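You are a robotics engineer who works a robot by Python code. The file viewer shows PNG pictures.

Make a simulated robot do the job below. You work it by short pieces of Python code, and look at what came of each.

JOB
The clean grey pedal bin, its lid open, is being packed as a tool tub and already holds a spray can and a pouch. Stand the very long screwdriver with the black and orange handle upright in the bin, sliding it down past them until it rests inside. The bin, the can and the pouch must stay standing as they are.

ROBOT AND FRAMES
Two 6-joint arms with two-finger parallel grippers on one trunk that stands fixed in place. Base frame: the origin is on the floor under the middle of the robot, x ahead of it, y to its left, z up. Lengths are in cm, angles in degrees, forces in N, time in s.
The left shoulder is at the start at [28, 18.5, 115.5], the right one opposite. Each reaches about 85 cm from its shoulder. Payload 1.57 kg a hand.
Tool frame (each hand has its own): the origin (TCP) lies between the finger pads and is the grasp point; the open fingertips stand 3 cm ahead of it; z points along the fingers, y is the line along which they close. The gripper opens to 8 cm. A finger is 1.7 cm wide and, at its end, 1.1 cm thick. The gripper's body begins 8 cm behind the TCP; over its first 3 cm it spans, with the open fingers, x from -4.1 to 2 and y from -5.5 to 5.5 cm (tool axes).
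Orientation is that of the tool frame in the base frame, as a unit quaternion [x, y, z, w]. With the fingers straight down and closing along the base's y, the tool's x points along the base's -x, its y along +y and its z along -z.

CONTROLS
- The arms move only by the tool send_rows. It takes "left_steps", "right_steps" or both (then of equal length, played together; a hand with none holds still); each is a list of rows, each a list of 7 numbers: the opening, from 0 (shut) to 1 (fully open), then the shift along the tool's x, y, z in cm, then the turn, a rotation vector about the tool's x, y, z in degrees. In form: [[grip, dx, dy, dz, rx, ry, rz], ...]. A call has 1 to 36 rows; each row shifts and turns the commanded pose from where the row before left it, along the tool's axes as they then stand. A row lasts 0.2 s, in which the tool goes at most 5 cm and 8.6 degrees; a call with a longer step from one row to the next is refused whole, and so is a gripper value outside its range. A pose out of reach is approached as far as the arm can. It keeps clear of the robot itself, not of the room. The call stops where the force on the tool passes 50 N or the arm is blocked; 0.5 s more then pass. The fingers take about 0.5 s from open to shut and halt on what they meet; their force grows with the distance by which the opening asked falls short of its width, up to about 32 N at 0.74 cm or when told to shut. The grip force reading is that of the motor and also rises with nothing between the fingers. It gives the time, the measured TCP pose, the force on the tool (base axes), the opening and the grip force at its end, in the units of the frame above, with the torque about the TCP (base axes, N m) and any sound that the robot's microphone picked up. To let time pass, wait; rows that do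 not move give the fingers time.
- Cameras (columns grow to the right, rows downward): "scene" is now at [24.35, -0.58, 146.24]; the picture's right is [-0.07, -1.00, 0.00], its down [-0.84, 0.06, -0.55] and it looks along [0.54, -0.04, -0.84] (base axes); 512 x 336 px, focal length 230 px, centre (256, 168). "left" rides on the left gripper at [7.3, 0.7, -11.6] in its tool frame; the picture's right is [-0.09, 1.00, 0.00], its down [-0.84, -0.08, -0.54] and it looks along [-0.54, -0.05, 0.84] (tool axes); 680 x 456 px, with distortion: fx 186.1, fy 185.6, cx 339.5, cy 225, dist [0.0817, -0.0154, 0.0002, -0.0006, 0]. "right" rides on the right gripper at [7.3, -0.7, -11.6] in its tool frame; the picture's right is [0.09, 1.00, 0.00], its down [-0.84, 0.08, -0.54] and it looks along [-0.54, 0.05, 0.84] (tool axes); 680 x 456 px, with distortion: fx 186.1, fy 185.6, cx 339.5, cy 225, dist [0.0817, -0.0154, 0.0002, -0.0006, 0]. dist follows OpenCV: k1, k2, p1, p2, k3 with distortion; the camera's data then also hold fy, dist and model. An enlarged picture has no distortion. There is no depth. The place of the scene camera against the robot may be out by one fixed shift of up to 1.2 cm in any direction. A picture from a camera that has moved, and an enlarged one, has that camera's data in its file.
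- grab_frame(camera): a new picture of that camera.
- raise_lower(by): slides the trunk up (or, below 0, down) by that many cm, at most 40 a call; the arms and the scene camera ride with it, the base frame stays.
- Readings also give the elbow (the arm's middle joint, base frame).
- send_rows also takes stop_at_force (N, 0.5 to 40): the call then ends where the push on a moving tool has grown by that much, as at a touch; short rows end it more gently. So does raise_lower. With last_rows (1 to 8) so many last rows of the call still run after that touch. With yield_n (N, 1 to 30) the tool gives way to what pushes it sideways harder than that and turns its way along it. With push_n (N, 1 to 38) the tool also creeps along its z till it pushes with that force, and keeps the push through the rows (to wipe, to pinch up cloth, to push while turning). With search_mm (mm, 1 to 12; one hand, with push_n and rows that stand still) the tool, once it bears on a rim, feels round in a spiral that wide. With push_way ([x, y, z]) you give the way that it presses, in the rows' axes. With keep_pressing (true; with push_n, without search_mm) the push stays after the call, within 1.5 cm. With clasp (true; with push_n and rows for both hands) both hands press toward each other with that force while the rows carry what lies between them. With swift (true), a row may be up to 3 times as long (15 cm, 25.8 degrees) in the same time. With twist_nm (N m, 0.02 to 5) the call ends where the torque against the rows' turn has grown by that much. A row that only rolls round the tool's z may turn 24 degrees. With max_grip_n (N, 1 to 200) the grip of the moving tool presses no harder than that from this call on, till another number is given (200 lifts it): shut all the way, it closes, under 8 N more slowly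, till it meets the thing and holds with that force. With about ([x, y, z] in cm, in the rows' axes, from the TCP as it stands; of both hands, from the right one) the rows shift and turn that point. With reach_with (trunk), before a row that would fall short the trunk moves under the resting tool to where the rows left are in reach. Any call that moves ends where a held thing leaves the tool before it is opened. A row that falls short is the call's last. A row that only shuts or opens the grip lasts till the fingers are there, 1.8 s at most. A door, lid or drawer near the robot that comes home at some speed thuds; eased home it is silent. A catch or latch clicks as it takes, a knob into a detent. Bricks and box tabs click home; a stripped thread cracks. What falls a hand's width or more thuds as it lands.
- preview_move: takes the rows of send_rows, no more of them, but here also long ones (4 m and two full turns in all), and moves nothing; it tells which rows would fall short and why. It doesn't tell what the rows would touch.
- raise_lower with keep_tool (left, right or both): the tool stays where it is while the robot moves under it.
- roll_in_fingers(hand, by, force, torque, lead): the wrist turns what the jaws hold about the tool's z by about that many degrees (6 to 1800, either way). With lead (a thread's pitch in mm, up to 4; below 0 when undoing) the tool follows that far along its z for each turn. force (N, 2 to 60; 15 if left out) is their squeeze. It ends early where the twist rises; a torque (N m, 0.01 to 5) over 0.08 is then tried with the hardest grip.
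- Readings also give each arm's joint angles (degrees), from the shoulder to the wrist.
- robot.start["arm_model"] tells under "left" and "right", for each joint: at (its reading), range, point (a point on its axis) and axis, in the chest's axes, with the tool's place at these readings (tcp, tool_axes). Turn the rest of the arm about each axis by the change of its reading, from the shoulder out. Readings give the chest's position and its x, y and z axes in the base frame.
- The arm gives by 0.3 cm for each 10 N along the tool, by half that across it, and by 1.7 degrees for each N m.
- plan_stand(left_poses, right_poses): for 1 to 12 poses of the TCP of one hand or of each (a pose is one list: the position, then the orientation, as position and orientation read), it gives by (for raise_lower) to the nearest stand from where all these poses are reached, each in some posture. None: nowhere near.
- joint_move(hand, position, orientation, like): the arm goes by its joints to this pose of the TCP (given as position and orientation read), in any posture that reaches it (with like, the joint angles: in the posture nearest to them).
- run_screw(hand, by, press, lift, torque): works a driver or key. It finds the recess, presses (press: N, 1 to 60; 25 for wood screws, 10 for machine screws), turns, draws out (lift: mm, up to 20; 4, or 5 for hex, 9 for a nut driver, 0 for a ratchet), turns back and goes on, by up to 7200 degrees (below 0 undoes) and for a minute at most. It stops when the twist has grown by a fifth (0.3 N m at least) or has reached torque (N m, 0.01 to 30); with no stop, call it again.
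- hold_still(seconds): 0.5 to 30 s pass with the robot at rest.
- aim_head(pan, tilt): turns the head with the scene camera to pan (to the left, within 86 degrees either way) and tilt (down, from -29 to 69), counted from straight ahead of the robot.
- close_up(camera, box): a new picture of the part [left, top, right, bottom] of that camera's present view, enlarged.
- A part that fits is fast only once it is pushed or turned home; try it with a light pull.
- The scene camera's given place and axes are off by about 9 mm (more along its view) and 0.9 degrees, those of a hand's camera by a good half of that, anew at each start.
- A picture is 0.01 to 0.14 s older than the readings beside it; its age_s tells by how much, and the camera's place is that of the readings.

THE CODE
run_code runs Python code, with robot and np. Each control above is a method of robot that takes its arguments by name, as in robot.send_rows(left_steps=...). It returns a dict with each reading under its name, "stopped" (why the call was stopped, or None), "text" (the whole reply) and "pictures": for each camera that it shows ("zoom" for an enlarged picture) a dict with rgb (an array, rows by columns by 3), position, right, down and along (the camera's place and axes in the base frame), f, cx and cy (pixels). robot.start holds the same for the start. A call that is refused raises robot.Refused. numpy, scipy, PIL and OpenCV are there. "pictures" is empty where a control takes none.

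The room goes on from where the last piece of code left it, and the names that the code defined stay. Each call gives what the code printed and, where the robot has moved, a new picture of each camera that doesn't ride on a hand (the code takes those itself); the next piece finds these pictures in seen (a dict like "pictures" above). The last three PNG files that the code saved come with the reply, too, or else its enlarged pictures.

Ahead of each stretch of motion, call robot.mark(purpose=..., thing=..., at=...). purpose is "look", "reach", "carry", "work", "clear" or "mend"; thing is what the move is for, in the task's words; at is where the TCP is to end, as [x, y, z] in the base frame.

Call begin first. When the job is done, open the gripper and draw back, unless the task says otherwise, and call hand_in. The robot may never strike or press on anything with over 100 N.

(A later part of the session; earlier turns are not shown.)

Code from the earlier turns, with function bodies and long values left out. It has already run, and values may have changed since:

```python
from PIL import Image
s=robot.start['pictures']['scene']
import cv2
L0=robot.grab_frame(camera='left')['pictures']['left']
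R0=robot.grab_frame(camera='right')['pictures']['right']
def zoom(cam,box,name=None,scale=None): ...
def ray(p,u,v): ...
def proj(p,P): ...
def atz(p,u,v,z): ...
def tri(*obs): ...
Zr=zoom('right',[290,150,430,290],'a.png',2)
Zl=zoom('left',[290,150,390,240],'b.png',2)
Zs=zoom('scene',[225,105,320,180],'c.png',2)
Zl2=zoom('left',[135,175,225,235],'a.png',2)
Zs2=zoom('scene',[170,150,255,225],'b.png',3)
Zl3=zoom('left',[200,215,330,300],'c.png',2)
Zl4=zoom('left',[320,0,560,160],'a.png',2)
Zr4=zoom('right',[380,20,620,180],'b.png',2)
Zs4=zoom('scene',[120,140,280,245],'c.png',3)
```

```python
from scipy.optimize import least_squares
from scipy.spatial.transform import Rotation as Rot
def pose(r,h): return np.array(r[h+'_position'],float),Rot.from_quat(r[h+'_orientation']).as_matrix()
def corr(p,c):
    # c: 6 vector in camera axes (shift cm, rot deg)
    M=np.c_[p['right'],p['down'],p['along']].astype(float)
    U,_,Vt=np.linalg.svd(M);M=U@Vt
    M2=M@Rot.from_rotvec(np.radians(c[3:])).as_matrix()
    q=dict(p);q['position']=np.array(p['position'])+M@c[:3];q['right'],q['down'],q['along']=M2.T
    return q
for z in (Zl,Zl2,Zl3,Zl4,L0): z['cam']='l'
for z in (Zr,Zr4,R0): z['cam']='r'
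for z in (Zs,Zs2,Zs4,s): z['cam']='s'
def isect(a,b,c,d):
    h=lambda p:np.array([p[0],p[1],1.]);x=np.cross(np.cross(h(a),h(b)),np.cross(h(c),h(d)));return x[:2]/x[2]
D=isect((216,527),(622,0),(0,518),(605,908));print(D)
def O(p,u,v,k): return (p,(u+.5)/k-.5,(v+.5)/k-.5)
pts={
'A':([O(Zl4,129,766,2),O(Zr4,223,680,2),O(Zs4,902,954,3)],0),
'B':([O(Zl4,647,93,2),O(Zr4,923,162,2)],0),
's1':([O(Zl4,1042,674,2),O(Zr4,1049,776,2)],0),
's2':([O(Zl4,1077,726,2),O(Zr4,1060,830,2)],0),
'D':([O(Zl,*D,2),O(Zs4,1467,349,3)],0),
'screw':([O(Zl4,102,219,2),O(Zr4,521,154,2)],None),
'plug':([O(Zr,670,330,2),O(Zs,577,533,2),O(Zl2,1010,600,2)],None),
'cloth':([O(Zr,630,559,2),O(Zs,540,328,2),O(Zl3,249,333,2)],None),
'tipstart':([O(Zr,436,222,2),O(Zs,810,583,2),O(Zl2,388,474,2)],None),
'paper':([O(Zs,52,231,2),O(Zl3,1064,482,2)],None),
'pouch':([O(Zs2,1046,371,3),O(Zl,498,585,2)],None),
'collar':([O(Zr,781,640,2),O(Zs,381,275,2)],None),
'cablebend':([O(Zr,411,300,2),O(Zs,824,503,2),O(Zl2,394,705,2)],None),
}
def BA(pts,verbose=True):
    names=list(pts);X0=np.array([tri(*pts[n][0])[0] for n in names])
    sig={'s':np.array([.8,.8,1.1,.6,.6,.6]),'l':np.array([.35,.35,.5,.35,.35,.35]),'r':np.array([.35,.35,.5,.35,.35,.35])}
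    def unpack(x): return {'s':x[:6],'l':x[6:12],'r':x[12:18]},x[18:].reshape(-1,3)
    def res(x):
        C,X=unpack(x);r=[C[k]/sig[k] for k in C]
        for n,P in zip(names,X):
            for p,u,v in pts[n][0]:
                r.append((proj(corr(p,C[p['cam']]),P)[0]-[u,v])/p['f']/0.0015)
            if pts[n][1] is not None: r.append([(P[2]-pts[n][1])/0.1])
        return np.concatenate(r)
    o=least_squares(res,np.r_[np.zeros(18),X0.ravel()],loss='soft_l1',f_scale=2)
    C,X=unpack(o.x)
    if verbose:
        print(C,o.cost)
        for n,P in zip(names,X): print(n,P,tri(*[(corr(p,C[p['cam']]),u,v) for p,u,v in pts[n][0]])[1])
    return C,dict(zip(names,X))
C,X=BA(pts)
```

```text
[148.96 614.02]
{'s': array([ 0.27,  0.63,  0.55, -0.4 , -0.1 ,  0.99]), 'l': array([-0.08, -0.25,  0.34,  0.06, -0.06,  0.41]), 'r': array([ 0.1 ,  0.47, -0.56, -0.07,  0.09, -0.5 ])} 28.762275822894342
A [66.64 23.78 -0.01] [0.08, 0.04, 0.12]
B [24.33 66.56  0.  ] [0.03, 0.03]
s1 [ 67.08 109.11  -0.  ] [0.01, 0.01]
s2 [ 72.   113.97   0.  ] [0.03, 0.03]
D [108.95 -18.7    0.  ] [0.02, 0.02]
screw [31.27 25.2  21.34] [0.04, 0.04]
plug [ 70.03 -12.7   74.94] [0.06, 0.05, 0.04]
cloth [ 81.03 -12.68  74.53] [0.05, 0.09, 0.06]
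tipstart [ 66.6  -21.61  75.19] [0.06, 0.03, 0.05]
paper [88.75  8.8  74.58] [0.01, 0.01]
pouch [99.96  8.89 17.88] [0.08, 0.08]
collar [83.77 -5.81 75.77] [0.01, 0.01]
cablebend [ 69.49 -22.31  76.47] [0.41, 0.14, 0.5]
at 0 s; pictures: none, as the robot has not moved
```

```python
cc=lambda p: corr(p,C[p['cam']])
rim=[O(Zs2,u,v,3) for u,v in [(546,352),(590,258),(680,178),(780,138),(870,130),(980,153),(1070,213),(1124,300),(1137,380)]]+\
    [O(Zl,u,v,2) for u,v in [(345,530),(362,620),(420,700),(500,750),(600,769),(700,750),(780,695),(830,622)]]+\
    [O(Zr,u,v,2) for u,v in [(1133,335),(1120,400),(1080,455),(1035,486)]]
def fitc(obs,x0,z=None):
    def res(x):
        zz=x[3] if z is None else z
        return [np.linalg.norm(atz(cc(p),u,v,zz)[:2]-x[:2])-x[2] for p,u,v in obs]
    o=least_squares(res,x0);return o.x,np.array(o.fun)
print(fitc(rim,[85,10,12,30]))
base=[O(Zs2,u,v,3) for u,v in [(690,790),(740,880),(820,933),(920,953),(1030,930),(1120,865),(1170,780),(1181,690)]]+\
    [O(Zl,u,v,2) for u,v in [(421,270),(460,190),(530,137),(610,120),(700,141),(770,197),(808,280)]]+\
    [O(Zr,u,v,2) for u,v in [(743,230),(765,155),(820,103),(885,88),(950,104)]]
print(fitc(base,[85,10,12,0]));print(fitc(base,[85,10,12,0],0))
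def T(*o): return tri(*[(cc(p),u,v) for p,u,v in o])
print('lid lip a',T(O(Zs2,335,224,3),O(Zl,895,648,2)))
print('lid lip b',T(O(Zs2,514,370,3),O(Zl,726,512,2),O(Zr,1292,383,2)))
print('tip',atz(cc(Zl2),318/2,432/2,75.1))
print('butt',T(O(Zs,180,128,2),O(Zl3,876,632,2)))
for z in (0,10,15,20,25): print('can',z,atz(cc(Zr),978/2,235/2,z),atz(cc(Zs2),795/3,640/3,z))
print('pouch corner2',T(O(Zs2,897,528,3),O(Zr,893,278,2)))
# brightened views inside the bin
def bright(p,name,k=2,g=0.5):
    im=(255*(p['rgb']/255.)**g).astype(np.uint8);im=Image.fromarray(im);im.resize((im.width*k,im.height*k),Image.LANCZOS).save(name)
Zr5=zoom('right',[375,175,440,225]);Zr5['cam']='r';bright(Zr5,'a.png')
Zl5=zoom('left',[300,175,370,230]);Zl5['cam']='l';bright(Zl5,'b.png')
Zs5=zoom('scene',[190,155,250,205]);Zs5['cam']='s';bright(Zs5,'c.png',3)
```

```text
(array([90.86, 16.36, 12.37, 34.05]), array([ 0.03,  0.18,  0.22,  0.16,  0.03, -0.07, -0.11, -0.03,  0.14,
        0.  , -0.02, -0.04,  0.01,  0.02,  0.  , -0.16, -0.09, -0.  ,
       -0.01, -0.05, -0.21]))
(array([90.74, 16.49, 12.62, -0.08]), array([ 0.13,  0.03, -0.08, -0.02,  0.06,  0.04, -0.04, -0.1 ,  0.07,
       -0.04, -0.07, -0.09, -0.12, -0.06,  0.04, -0.07,  0.04,  0.26,
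        0.01,  0.03]))
(array([90.72, 16.49, 12.62,  0.  ]), array([ 0.13,  0.03, -0.08, -0.02,  0.06,  0.04, -0.04, -0.11,  0.05,
       -0.05, -0.08, -0.1 , -0.11, -0.05,  0.04, -0.06,  0.05,  0.26,
        0.01,  0.02]))
lid lip a (array([82.19, 28.79, 60.51]), [0.04, 0.04])
lid lip b (array([77.36, 23.25, 58.48]), [0.13, 0.09, 0.09])
tip [ 65.74 -22.36  75.1 ]
butt (array([92.59,  2.65, 76.48]), [0.14, 0.14])
can 0 [91.48 27.74  0.  ] [95.46 23.66  0.  ]
can 10 [87.98 23.73 10.  ] [90.56 21.97 10.  ]
can 15 [86.24 21.72 15.  ] [88.1  21.13 15.  ]
can 20 [84.49 19.72 20.  ] [85.65 20.29 20.  ]
can 25 [82.74 17.71 25.  ] [83.2  19.45 25.  ]
pouch corner2 (array([91.27, 15.47, 16.98]), [1.27, 1.27])
at 0 s; pictures: a.png, b.png, c.png
```

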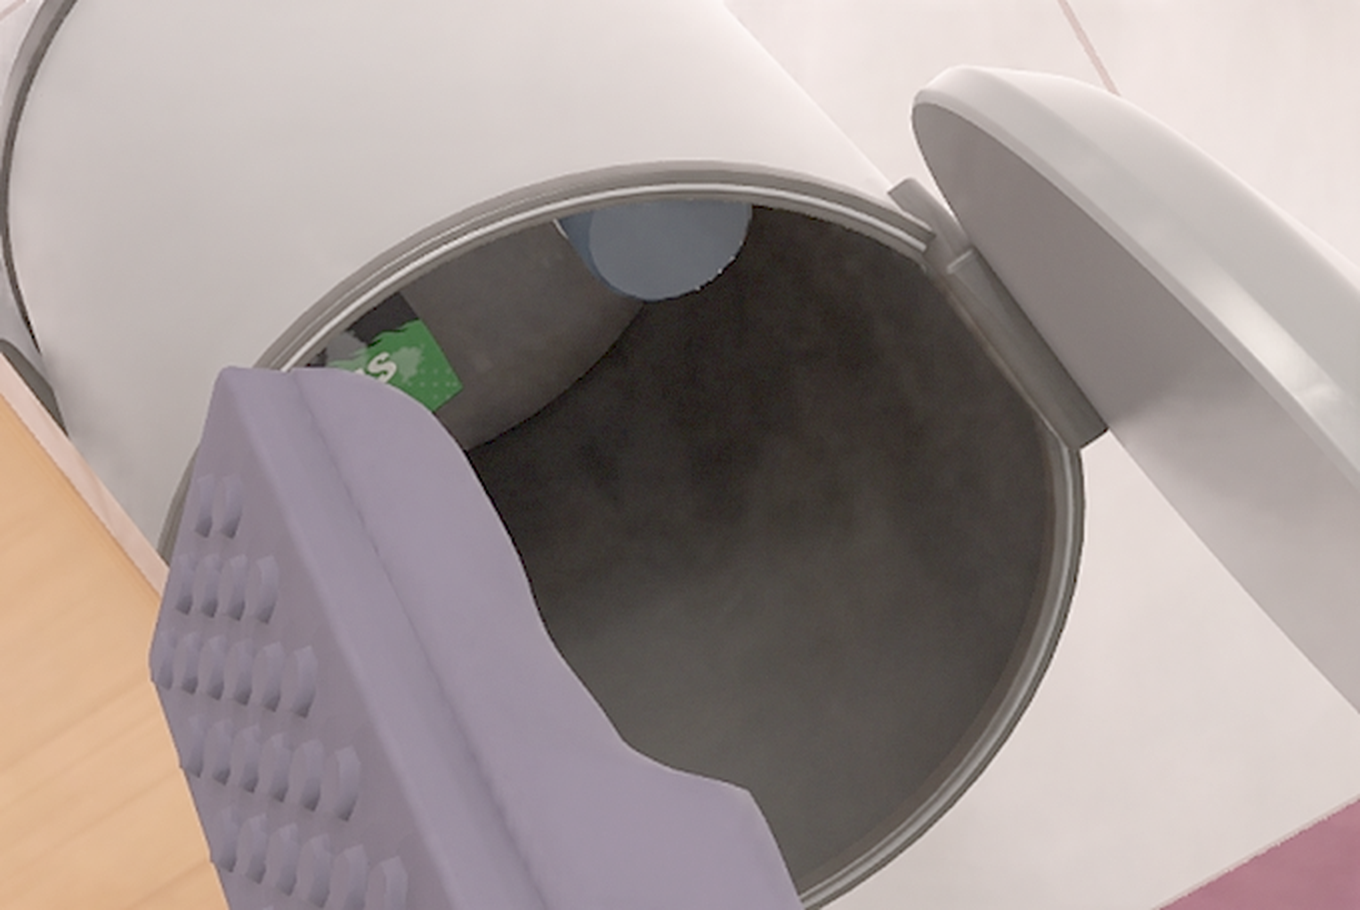

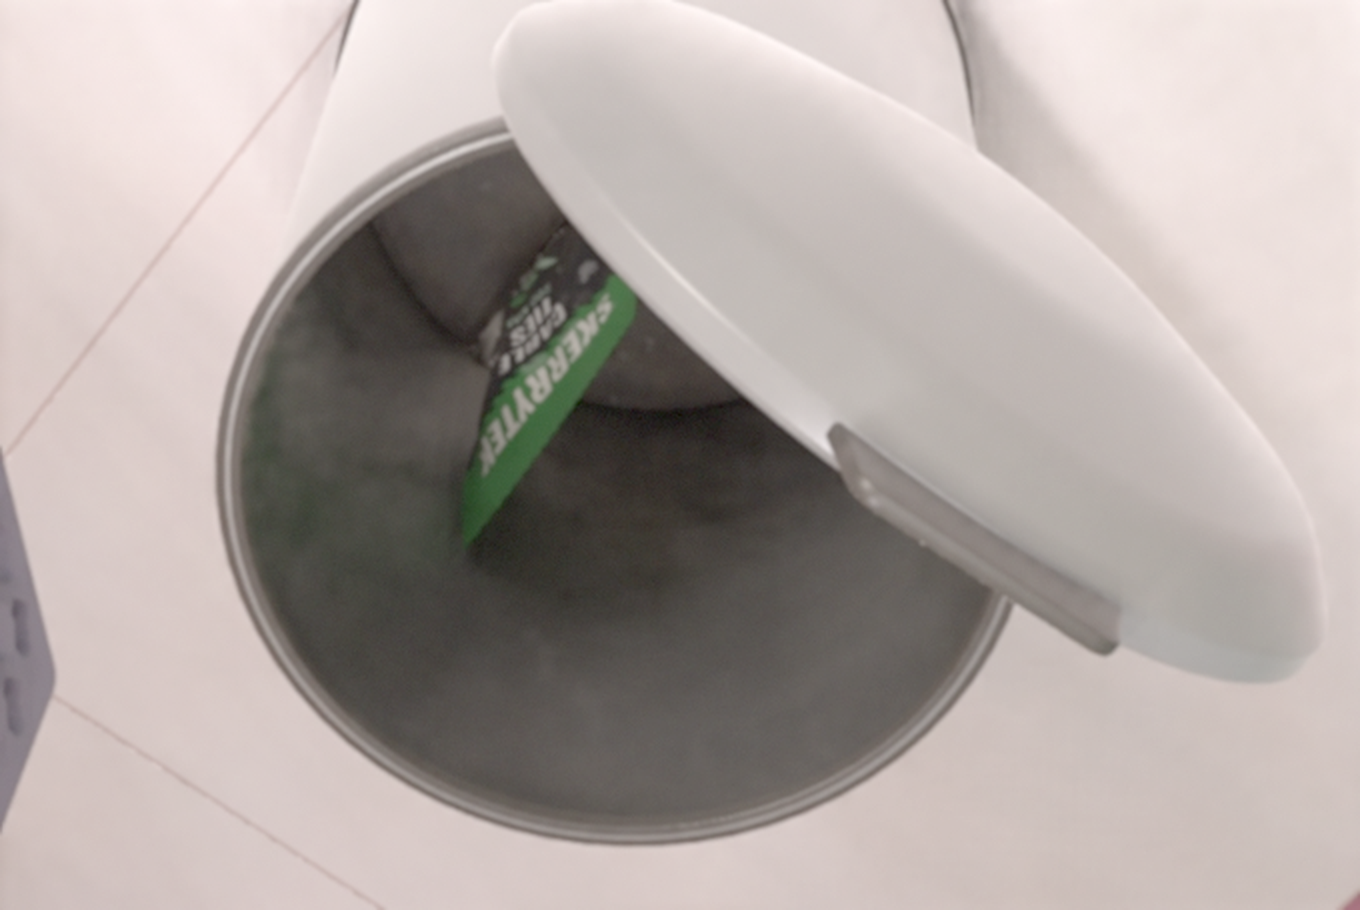

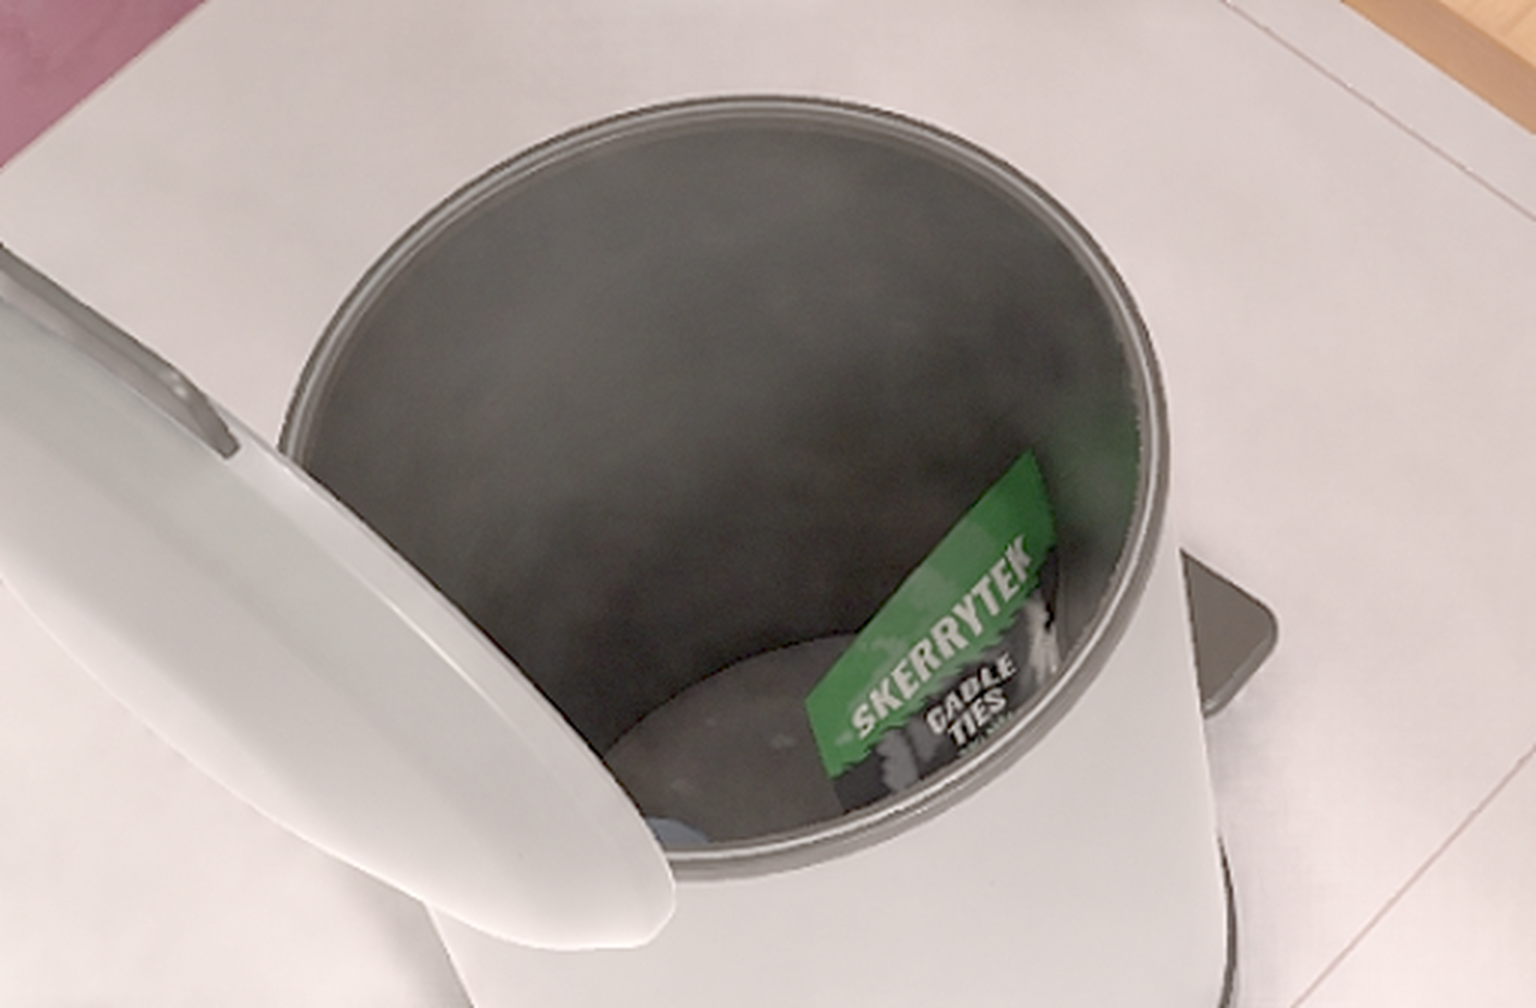

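```python
print('pouch c2',T(O(Zs5,806,702,3),O(Zr5,463,386,2),O(Zl5,637,312,2)))
print('pouch c1',T(O(Zs5,1031,451,3),O(Zl5,468,549,2)))
cap=[O(Zr5,u,v,2) for u,v in [(589,235),(600,275),(625,295),(660,299),(700,287),(735,258),(752,215)]]+[O(Zs5,u,v,3) for u,v in [(652,819),(675,820),(695,829),(708,842)]]
print('cap',fitc(cap,[85,20,2.5,18]))
fl=[O(Zs5,u,v,3) for u,v in [(605,752),(680,688),(770,648),(855,632)]]+[O(Zl5,u,v,2) for u,v in [(372,222),(410,295),(470,345),(585,400),(660,410),(740,400)]]+[O(Zr5,u,v,2) for u,v in [(470,450),(560,395),(645,305)]]
print('floor',fitc(fl,[90,16,11,2]))
inner=[O(Zs5,u,v,3) for u,v in [(320,430),(400,290),(560,175),(760,130),(1000,195),(1137,430),(1060,680),(880,800),(720,843)]]
print('inner rim',fitc(inner,[90,16,11,2],33.5))
for u,v in [(0,200),(300,410),(680,668)]: print('edge',atz(cc(Zs),u/2,v/2,74.5))
for u,v in [(1030,0),(1535,325)]: print('edge',atz(cc(Zs4),u/3,v/3,74.5))
for u,v in [(374,190),(385,215),(470,270),(950,597),(1175,320)]: print('edge',atz(cc(s),u/3,v/3,74.5))
# handle outline
tip=np.array([65.74,-22.36,75.1]);col=X['collar'];ax=(col-tip)/np.linalg.norm(col-tip);print(ax,np.linalg.norm(col-tip),np.degrees(np.arctan2(ax[1],ax[0])))
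def sil(p,u,v,k):
    o,d=ray(cc(p),u/k,v/k);A=np.c_[ax,-d];t=np.linalg.lstsq(A,o-tip,rcond=None)[0]
    n=np.cross(ax,d);n/=np.linalg.norm(n);return np.array([t[0],(o-tip)@n])
for u,v in [(207,109),(232,112),(270,137),(300,168),(325,201),(355,225),(385,241),(168,150),(180,180),(215,207),(260,233),(300,249),(330,270),(358,293),(180,122)]: print((u,v),sil(Zs,u,v,2))
for u,v in [(805,626),(825,655),(860,690),(895,718),(762,668),(800,708),(825,750),(855,797),(885,824),(915,826)]: print((u,v),sil(Zr,u,v,2))
print('hinge',T(O(Zr5,1095,440,2),O(Zr5,1095,440.1,2)) if 0 else atz(cc(Zr5),1095/2,440/2,34.5),atz(cc(Zr5),902/2,187/2,34.5))
```

```text
pouch c2 (array([91.34, 16.16, 18.38]), [0.08, 0.02, 0.08])
pouch c1 (array([99.98,  8.96, 18.02]), [0.05, 0.05])
cap (array([85.56, 21.07,  2.44, 18.25]), array([-0.03,  0.01,  0.04, -0.  , -0.01,  0.01,  0.  , -0.08,  0.01,
        0.03,  0.  ]))
floor (array([90.88, 16.44, 11.95,  1.68]), array([-0.02,  0.11,  0.07,  0.02, -0.04,  0.15, -0.11, -0.07, -0.02,
        0.01, -0.07, -0.06,  0.01]))
inner rim (array([90.88, 16.28, 11.53,  2.  ]), array([ 0.09,  0.03, -0.07, -0.06,  0.05, -0.05,  0.19, -0.14, -0.04]))
edge [90.94 11.18 74.5 ]
edge [77.6 -1.8 74.5]
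edge [ 63.54 -15.89  74.5 ]
edge [83.71  6.37 74.5 ]
edge [ 66.24 -12.22  74.5 ]
edge [140.36  58.9   74.5 ]
edge [132.92  55.45  74.5 ]
edge [117.21  39.02  74.5 ]
edge [ 55.34 -23.13  74.5 ]
edge [ 95.86 -65.61  74.5 ]
[0.74 0.68 0.03] 24.480900328990003 42.543156147688826
(207, 109) [36.45 -1.49]
(232, 112) [35.26 -2.04]
(270, 137) [32.9  -2.11]
(300, 168) [30.74 -1.75]
(325, 201) [28.77 -1.2 ]
(355, 225) [26.87 -1.1 ]
(385, 241) [25.22 -1.29]
(168, 150) [36.93  1.07]
(180, 180) [35.49  1.86]
(215, 207) [33.18  1.91]
(260, 233) [30.53  1.66]
(300, 249) [28.42  1.18]
(330, 270) [26.6   1.15]
(358, 293) [24.83  1.25]
(180, 122) [37.25 -0.29]
(805, 626) [24.71  1.18]
(825, 655) [26.59  1.07]
(860, 690) [29.29  1.32]
(895, 718) [31.77  1.76]
(762, 668) [25.02 -1.41]
(800, 708) [28.01 -1.26]
(825, 750) [30.73 -1.61]
(855, 797) [33.99 -1.95]
(885, 824) [36.46 -1.7 ]
(915, 826) [37.79 -0.67]
hinge [84.52 27.3  34.5 ] [78.28 19.98 34.5 ]
at 0 s; pictures: none, as the robot has not moved
```

```python
AM=robot.start['arm_model'];CH0=np.array(robot.start['chest position'],float)
IDX=[0,1,3,4,5,6]
def fk(h,q,cz):
    m=AM[h];Rm=np.eye(3);t=np.zeros(3);P=[];Ax=[]
    for i,qi in zip(IDX,q):
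        p=np.array(m['point'][i]);a=np.array(m['axis'][i]);a=a/np.linalg.norm(a)
        P.append(Rm@p+t);Ax.append(Rm@a)
        Ri=Rot.from_rotvec(a*np.radians(qi-m['at'][i])).as_matrix()
        t=t+Rm@(p-Ri@p);Rm=Rm@Ri
    c=np.array([CH0[0],CH0[1],cz])
    return Rm@np.array(m['tcp'])+t+c,Rm@np.array(m['tool_axes']).T,np.array(P)+c,np.array(Ax)
def ik(h,p,Rt,cz,q0):
    lo=np.array([AM[h]['range'][i][0] for i in IDX]);hi=np.array([AM[h]['range'][i][1] for i in IDX])
    def res(q):
        a,b,_,_=fk(h,q,cz);return np.r_[a-p,30*Rot.from_matrix(b@Rt.T).as_rotvec()]
    o=least_squares(res,np.clip(q0,lo+.01,hi-.01),bounds=(lo,hi));return o.x,np.linalg.norm(o.fun)
qL0=np.array(robot.start['left_joint angles'])[IDX];qR0=np.array(robot.start['right_joint angles'])[IDX]
for h,q in (('left',qL0),('right',qR0)):
    a,b,P,Ax=fk(h,q,115.5);print(a,P)
# lid underside circle
lidobs=[O(Zr5,u,v,2) for u,v in [(913,120),(935,103),(1000,135),(1100,215),(1200,310),(1359,482),(930,175),(1130,450),(1250,590),(1359,710)]]+\
 [O(Zr,u,v,2) for u,v in [(1300,487),(1345,503)]]+\
 [O(Zl5,u,v,2) for u,v in [(495,75),(520,150),(600,255),(720,375),(830,468),(1170,662),(1250,682)]]+\
 [O(Zs2,u,v,3) for u,v in [(570,390),(660,475),(750,570),(800,640),(805,675),(290,214)]]
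def lidframe(x):
    az,el=np.radians(x[3:5]);n=np.array([np.cos(az)*np.cos(el),np.sin(az)*np.cos(el),np.sin(el)]);u=np.cross([0,0,1],n);u/=np.linalg.norm(u);return n,u,np.cross(n,u)
def lidres(x):
    n,u,v=lidframe(x);th=np.linspace(0,2*np.pi,1440);Pc=x[:3]+x[5]*(np.outer(np.cos(th),u)+np.outer(np.sin(th),v));r=[]
    for p,a,b in lidobs:
        o,d=ray(cc(p),a,b);w=Pc-o;r.append(np.linalg.norm(w-np.outer(w@d,d),axis=1).min())
    return r
o=least_squares(lidres,[80.5,25,47,-38,8,12.6],diff_step=1e-3,loss='soft_l1',f_scale=.2);LID=o.x;print(LID,np.array(o.fun))
n,u,v=lidframe(LID);print('lid sides',LID[:3]+LID[5]*u,LID[:3]-LID[5]*u,'top',LID[:3]+LID[5]*v)
Za=zoom('scene',[290,0,420,160],'a.png',3);Zb=zoom('scene',[0,0,180,170],'b.png',3);Za['cam']=Zb['cam']='s'
Zc=zoom('left',[140,120,320,260],'c.png',2);Zc['cam']='l'
```

```text
[ 56.21  23.53 107.37] [[ 28.    18.45 105.51]
 [ 28.    18.45 115.51]
 [ 33.51  19.44 148.08]
 [ 42.45  21.05 143.96]
 [ 56.17  23.52 129.87]
 [ 56.19  23.52 122.87]]
[ 58.04 -18.45 104.37] [[ 28.   -18.55 105.51]
 [ 28.   -18.55 115.51]
 [ 36.98 -18.52 147.32]
 [ 45.59 -18.49 142.29]
 [ 58.04 -18.45 126.87]
 [ 58.04 -18.45 119.87]]
[ 80.99  25.11  46.58 -41.25   3.82  12.42] [0.05 0.11 0.01 0.03 0.04 0.03 0.05 0.05 0.05 0.01 0.36 0.09 0.04 0.
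 0.02 0.02 0.04 0.14 0.07 0.06 0.02 0.02 0.02 0.08 0.01]
lid sides [89.18 34.45 46.58] [72.8  15.77 46.58] top [80.37 25.65 58.98]
at 0 s; pictures: a.png, b.png, c.png
```

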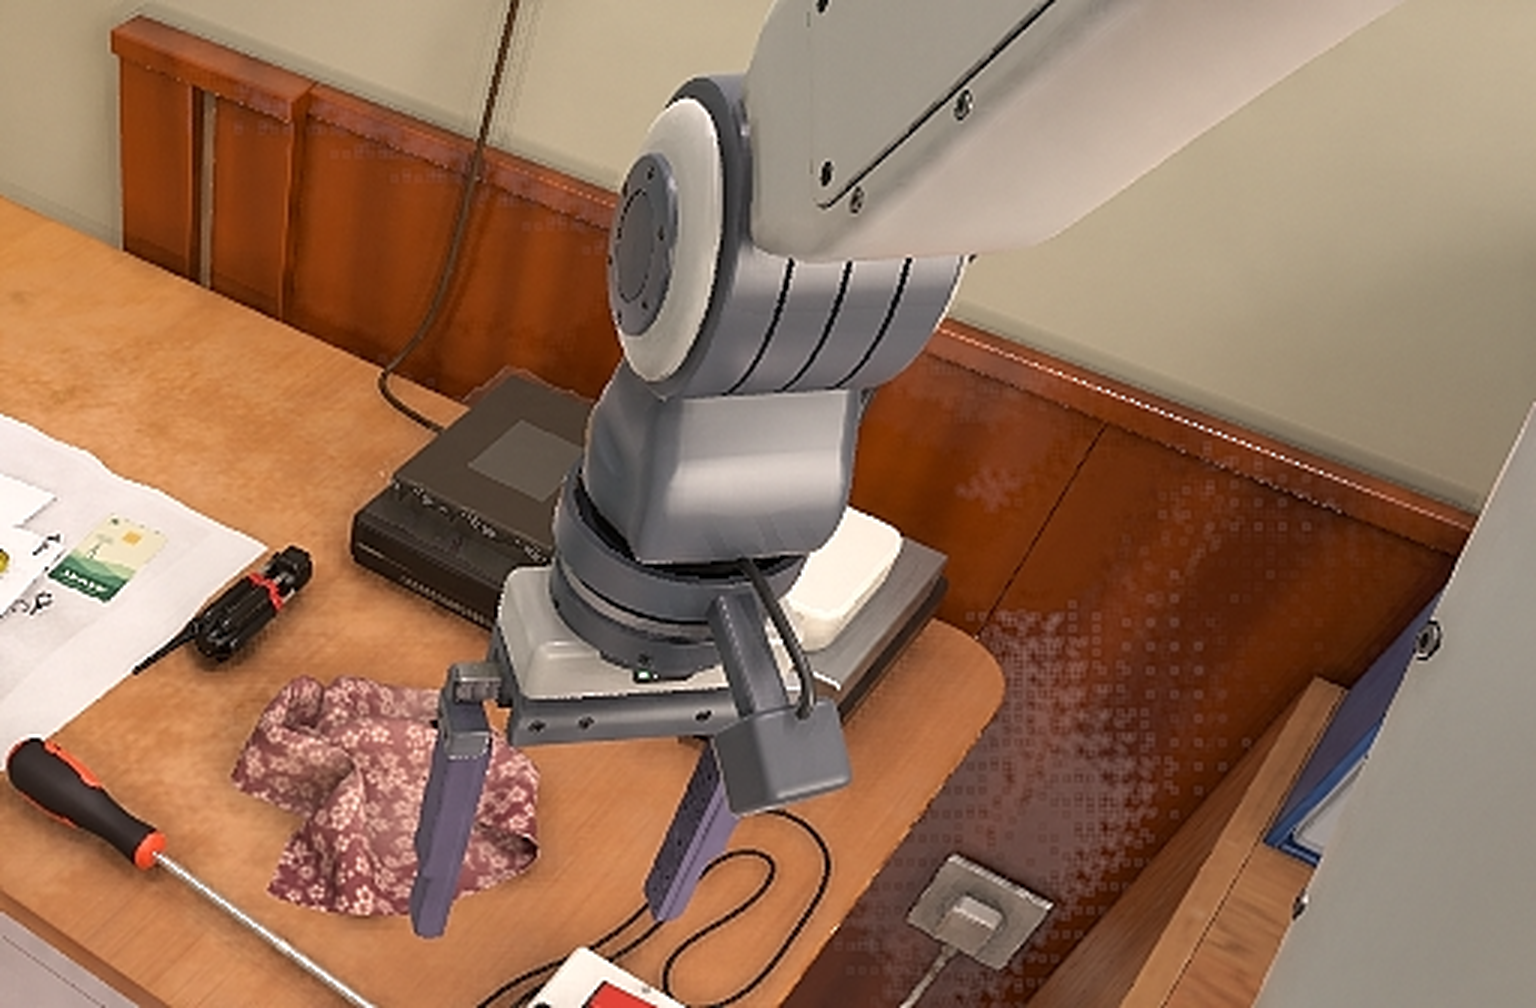

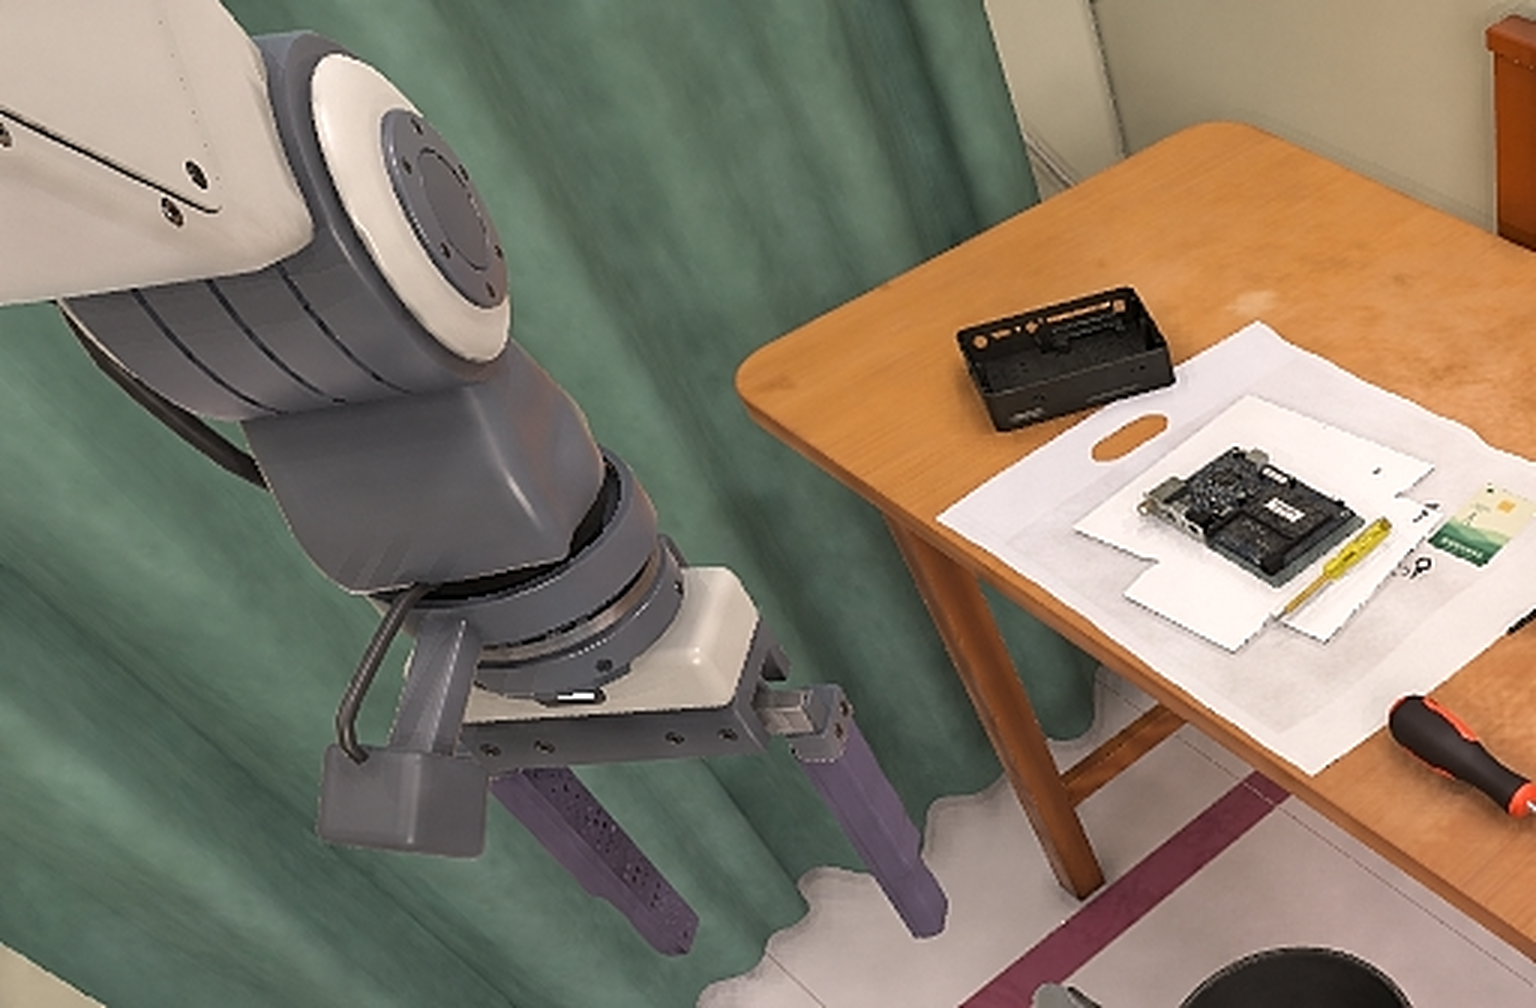

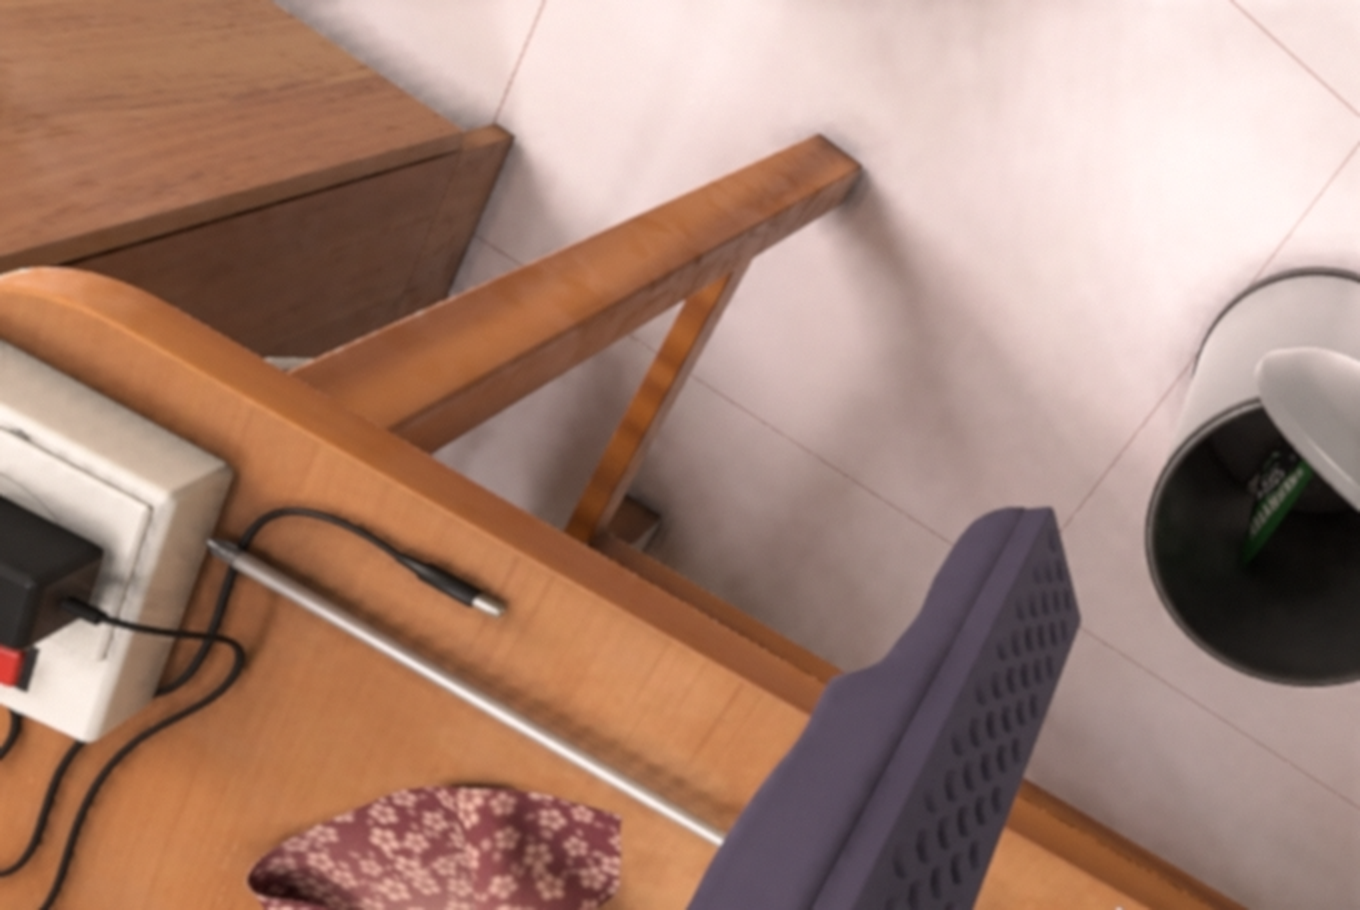

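```python
def cyl(c,a,r,h0,h1,r1=None,n=16,m=None):
    a=a/np.linalg.norm(a);u=np.cross(a,[.3,.5,.81]);u/=np.linalg.norm(u);v=np.cross(a,u);th=np.linspace(0,2*np.pi,n,endpoint=False)
    m=m or max(2,int(abs(h1-h0)/1.5)+1);r1=r if r1 is None else r1
    return np.concatenate([c+a*hh+rr*(np.outer(np.cos(th),u)+np.outer(np.sin(th),v)) for hh,rr in zip(np.linspace(h0,h1,m),np.linspace(r,r1,m))])
def box(lo,hi,st=1.5):
    g=[np.linspace(a,b,max(2,int((b-a)/st)+2)) for a,b in zip(lo,hi)];P=np.array(np.meshgrid(*g)).reshape(3,-1).T
    return P[(np.isclose(P,lo)|np.isclose(P,hi)).any(1)]
def handpts(w):
    return {'finger':np.r_[box([-.85,w/2,-1],[.85,w/2+1.1,3]),box([-.85,-w/2-1.1,-1],[.85,-w/2,3]),box([-.85,w/2,-8],[.85,w/2+1.7,-1]),box([-.85,-w/2-1.7,-8],[.85,-w/2,-1])],
    'body':np.r_[box([-4.1,-5.5,-12],[2.5,5.5,-8]),cyl(np.zeros(3),np.array([0,0,1.]),4.0,-20,-12)],
    'cam':box([4,-2.8,-16],[10,2.8,-10.5])}
def armpts(h,q,cz,w=4):
    a,b,P,Ax=fk(h,q,cz);d={k:v@b.T+a for k,v in handpts(w).items()}
    d['wrist']=cyl(P[4],Ax[4],3.7,-4.3,4.3)
    f=P[4]-P[2];d['fore']=cyl(P[2],f,5.2,0,np.linalg.norm(f)-2,4.2)
    d['elbow']=cyl(P[2],Ax[2],5.5,-6,6)
    f=P[2]-P[1];d['upper']=cyl(P[1],f,6,0,np.linalg.norm(f),6)
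    return d
def overlay(p,PP,name,k=3):
    im=cv2.resize(p['rgb'],None,fx=k,fy=k,interpolation=cv2.INTER_CUBIC).copy()
    for P,colr in PP:
        P=np.atleast_2d(P);P=P[(P-p['position'])@p['along']>3]
        if len(P)==0: continue
        for u,v in proj(cc(p),P):
            if abs(u)<5000 and abs(v)<5000: cv2.circle(im,(int((u+.5)*k),int((v+.5)*k)),2,colr,-1)
    Image.fromarray(im).save(name)
d=armpts('right',qR0,115.5,8);overlay(Za,[(d[k],c) for k,c in zip(('finger','body','cam','wrist','fore'),((255,0,0),(0,255,0),(0,255,255),(255,255,0),(255,0,255)))],'a.png')
BC=np.array([90.85,16.4]);E0=np.array([77.6,-1.8]);EN=np.array([-1,1])/np.sqrt(2);ED=np.array([1,1])/np.sqrt(2)
def d_table(P):
    a=(P[:,:2]-E0)@EN;b=-((P[:,:2]-E0)@ED+35.5);c=np.abs(P[:,2]-73)-1.5
    Q=np.c_[a,b,c];d1=np.linalg.norm(np.maximum(Q,0),axis=1)+np.minimum(Q.max(1),0)
    Q=np.c_[a+3,b+5,np.abs(P[:,2]-68)-4];d2=np.linalg.norm(np.maximum(Q,0),axis=1)+np.minimum(Q.max(1),0)
    return np.minimum(d1,d2)
def d_lid(P):
    n,u,v=lidframe(LID);w=P-LID[:3];hh=w@n;r=np.linalg.norm(w-np.outer(hh,n),axis=1)
    Q=np.c_[r-12.6,np.abs(hh+1.2)-1.2];return np.linalg.norm(np.maximum(Q,0),axis=1)+np.minimum(Q.max(1),0)
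def d_bin(P):
    r=np.linalg.norm(P[:,:2]-BC,axis=1);Q=np.c_[np.abs(r-11.95)-.45,P[:,2]-34.2];return np.linalg.norm(np.maximum(Q,0),axis=1)+np.minimum(Q.max(1),0)
def clear(h,q,cz,w=4,skip=()):
    d=armpts(h,q,cz,w);out={}
    for nm,f in (('table',d_table),('lid',d_lid),('bin',d_bin)):
        out[nm]=min((round(float(f(P).min()),1),k) for k,P in d.items() if k not in skip)
    return out
def unit(v): v=np.array(v,float);return v/np.linalg.norm(v)
def azv(a): return np.array([np.cos(np.radians(a)),np.sin(np.radians(a)),0])
def grasp_pose(tip,ax,n,sg,gam,e):
    # ax tip->butt, n: direction of approach normal to the axis
    n=unit(n-ax*(n@ax));g=np.radians(gam);z=n*np.cos(g)-ax*np.sin(g);x=ax*np.cos(g)+n*np.sin(g)
    return tip+ax*sg-z*(3-e),np.c_[x,np.cross(z,x),z]
def pick(beta,gam,sg,e):
    side=unit(np.cross(ax,[0,0,1]));b=np.radians(beta);return grasp_pose(tip,ax,side*np.sin(b)-np.array([0,0,1])*np.cos(b),sg,gam,e)
for beta,gam,sg in [(10,0,33.5),(15,5,33.5),(15,8,33),(20,10,33.5),(20,13,33),(15,0,34.5),(20,8,34.5)]:
    p,Rt=pick(beta,gam,sg,1.0);q,err=ik('left',p,Rt,100,[-10,70,40,-10,70,-130]);print(beta,gam,sg,p,q,round(err,2))
def place(laz,lean,haz,sg,gam,e):
    a=azv(laz)*np.sin(np.radians(lean))+np.array([0,0,np.cos(np.radians(lean))])
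    top=np.r_[BC,34]+azv(laz)*9.55;t=top-a*(34-1.7)/a[2]
    return (*grasp_pose(t,a,azv(haz),sg,gam,e),t)
for laz,haz in [(40,40),(55,55),(70,70),(55,75),(30,60)]:
  for cz in (55,65,75):
    p,Rt,t=place(laz,15,haz,33.5,6,1.0);q,err=ik('left',p,Rt,cz,[-15,80,50,-90,60,-90]);print(laz,haz,cz,q,round(err,2),clear('left',q,cz,skip=('finger',)))
```

```text
10 0 33.5 [90.14  0.5  77.98] [ -14.68   72.39   37.26    4.68   61.18 -124.84] 0.0
15 5 33.5 [90.15  0.74 77.94] [ -11.92   70.95   41.32   13.57   58.21 -132.62] 0.0
15 8 33 [89.86  0.48 77.92] [ -11.34   72.91   37.37   15.89   62.32 -133.88] 0.0
20 10 33.5 [90.18  0.98 77.87] [  -9.19   70.89   43.16   22.66   57.55 -141.18] 0.0
20 13 33 [89.89  0.71 77.84] [  -8.67   73.05   38.98   24.4    61.95 -141.83] 0.0
15 0 34.5 [90.76  1.3  77.97] [ -12.79   68.69   46.03    9.13   52.35 -129.64] 0.0
20 8 34.5 [90.86  1.61 77.91] [  -9.05   70.96   42.76   21.09   56.36 -140.34] 0.0
40 40 55 [ -11.38   70.32   69.34 -106.22   49.43  -41.74] 0.0 {'table': (14.7, 'cam'), 'lid': (2.1, 'fore'), 'bin': (3.3, 'wrist')}
40 40 65 [ -11.38   86.18   55.99 -108.24   50.18  -38.61] 0.0 {'table': (14.7, 'cam'), 'lid': (2.2, 'fore'), 'bin': (3.3, 'wrist')}
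40 40 75 [-11.34 114.78  13.1  -95.93  46.97 -57.22] 0.17 {'table': (14.7, 'cam'), 'lid': (1.7, 'fore'), 'bin': (3.1, 'wrist')}
55 55 55 [-13.2   75.62  56.51 -87.8   60.16 -52.55] 0.0 {'table': (14.5, 'cam'), 'lid': (3.4, 'fore'), 'bin': (3.0, 'wrist')}
55 55 65 [-13.2   93.29  38.47 -87.6   60.18 -52.97] 0.0 {'table': (14.5, 'cam'), 'lid': (3.4, 'fore'), 'bin': (3.0, 'wrist')}
55 55 75 [-12.72 113.49  13.1  -85.31  57.76 -58.74] 2.34 {'table': (14.0, 'cam'), 'lid': (2.9, 'fore'), 'bin': (3.1, 'body')}
70 70 55 [-14.02  85.13  34.75 -74.23  74.76 -63.35] 0.0 {'table': (14.4, 'cam'), 'lid': (3.6, 'fore'), 'bin': (3.1, 'wrist')}
70 70 65 [-13.9  104.15  13.1  -73.79  73.91 -65.95] 1.32 {'table': (14.2, 'cam'), 'lid': (3.5, 'fore'), 'bin': (3.4, 'body')}
70 70 75 [-13.45 112.17  13.1  -76.68  67.82 -57.84] 4.68 {'table': (13.6, 'cam'), 'lid': (3.5, 'body'), 'bin': (2.5, 'body')}
55 75 55 [-14.68  94.79  13.1  -70.89  81.71 -78.14] 3.25 {'table': (14.0, 'cam'), 'lid': (4.0, 'fore'), 'bin': (3.5, 'body')}
55 75 65 [-14.49 103.03  13.1  -72.07  76.52 -70.3 ] 5.35 {'table': (13.1, 'cam'), 'lid': (4.0, 'fore'), 'bin': (3.9, 'body')}
55 75 75 [-14.09 110.58  13.1  -73.82  70.48 -62.97] 8.51 {'table': (12.0, 'cam'), 'lid': (4.2, 'body'), 'bin': (3.8, 'body')}
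30 60 55 [-16.3   95.61  13.1  -75.37  72.23 -83.23] 1.6 {'table': (14.3, 'cam'), 'lid': (5.2, 'fore'), 'bin': (0.5, 'body')}
30 60 65 [-15.99 104.07  13.1  -78.34  67.55 -74.57] 3.85 {'table': (13.6, 'cam'), 'lid': (5.1, 'fore'), 'bin': (2.0, 'body')}
30 60 75 [-15.42 111.73  13.1  -81.76  62.21 -66.44] 7.21 {'table': (11.8, 'cam'), 'lid': (5.3, 'fore'), 'bin': (4.3, 'body')}
at 0 s; pictures: a.png
```

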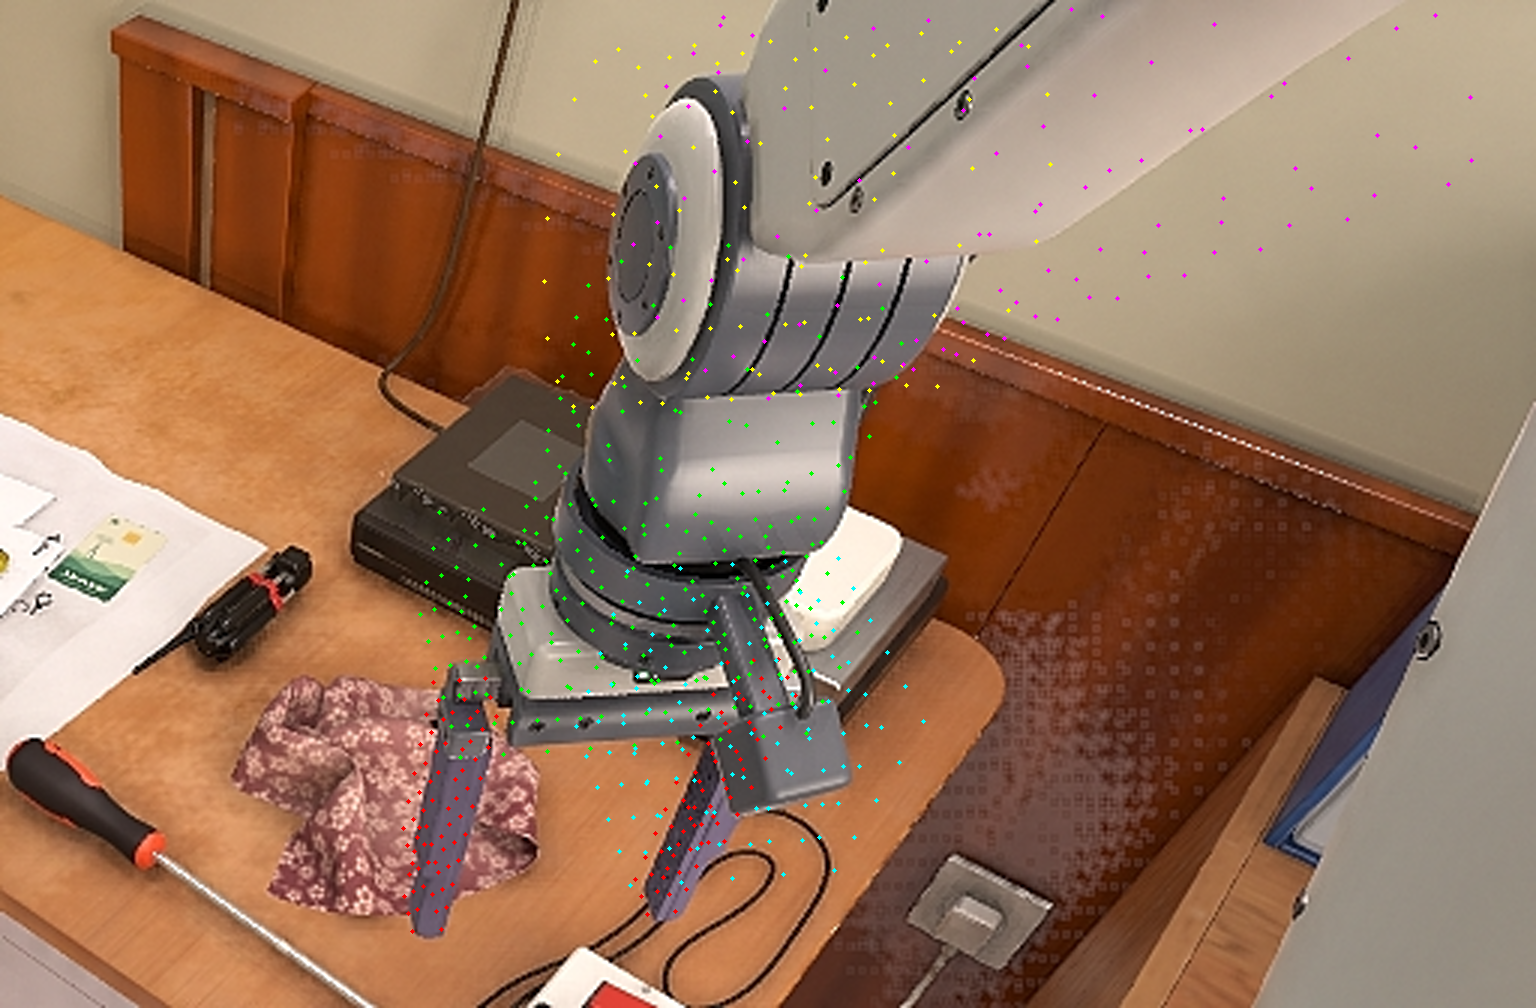

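```python
pL,RL=pose(robot.start,'left');pR,RR=pose(robot.start,'right')
cor=np.array([[.85,-4,3],[-.85,-4,3],[.85,4,3],[-.85,4,3]])
print(proj(Zl,cor@RL.T+pL)*2,'\n',proj(cc(Zl),cor@RL.T+pL)*2)
print(proj(Zr,cor@RR.T+pR)*2,'\n',proj(cc(Zr),cor@RR.T+pR)*2)
Zf1=zoom('scene',[285,115,355,161],'a.png',3);Zf2=zoom('scene',[95,120,170,169],'b.png',3);Zf1['cam']=Zf2['cam']='s'
c8=np.array([[x,y,3] for y in (-5.1,-4,4,5.1) for x in (.85,-.85)])
print(proj(cc(Zf1),c8@RR.T+pR)*3);print(proj(cc(Zf2),c8@RL.T+pL)*3)
```

```text
[[ 205.08  520.17]
 [ 247.47  691.95]
 [1158.88  441.74]
 [1149.32  621.85]] 
 [[ 206.14  550.6 ]
 [ 250.52  724.06]
 [1180.02  464.06]
 [1170.4   646.6 ]]
[[242.55 269.91]
 [248.11 388.16]
 [863.9  323.04]
 [835.33 435.62]] 
 [[245.43 237.46]
 [249.67 353.47]
 [845.19 294.86]
 [817.54 405.11]]
[[1208.75  656.78]
 [1166.21  537.82]
 [1110.62  664.05]
 [1069.64  544.89]
 [ 392.71  717.23]
 [ 363.2   596.6 ]
 [ 293.41  724.59]
 [ 265.5   603.75]]
[[1303.31  745.63]
 [1326.01  620.13]
 [1199.99  753.08]
 [1224.54  627.36]
 [ 443.87  807.66]
 [ 482.05  680.28]
 [ 339.24  815.21]
 [ 379.33  687.6 ]]
at 0 s; pictures: a.png, b.png
```

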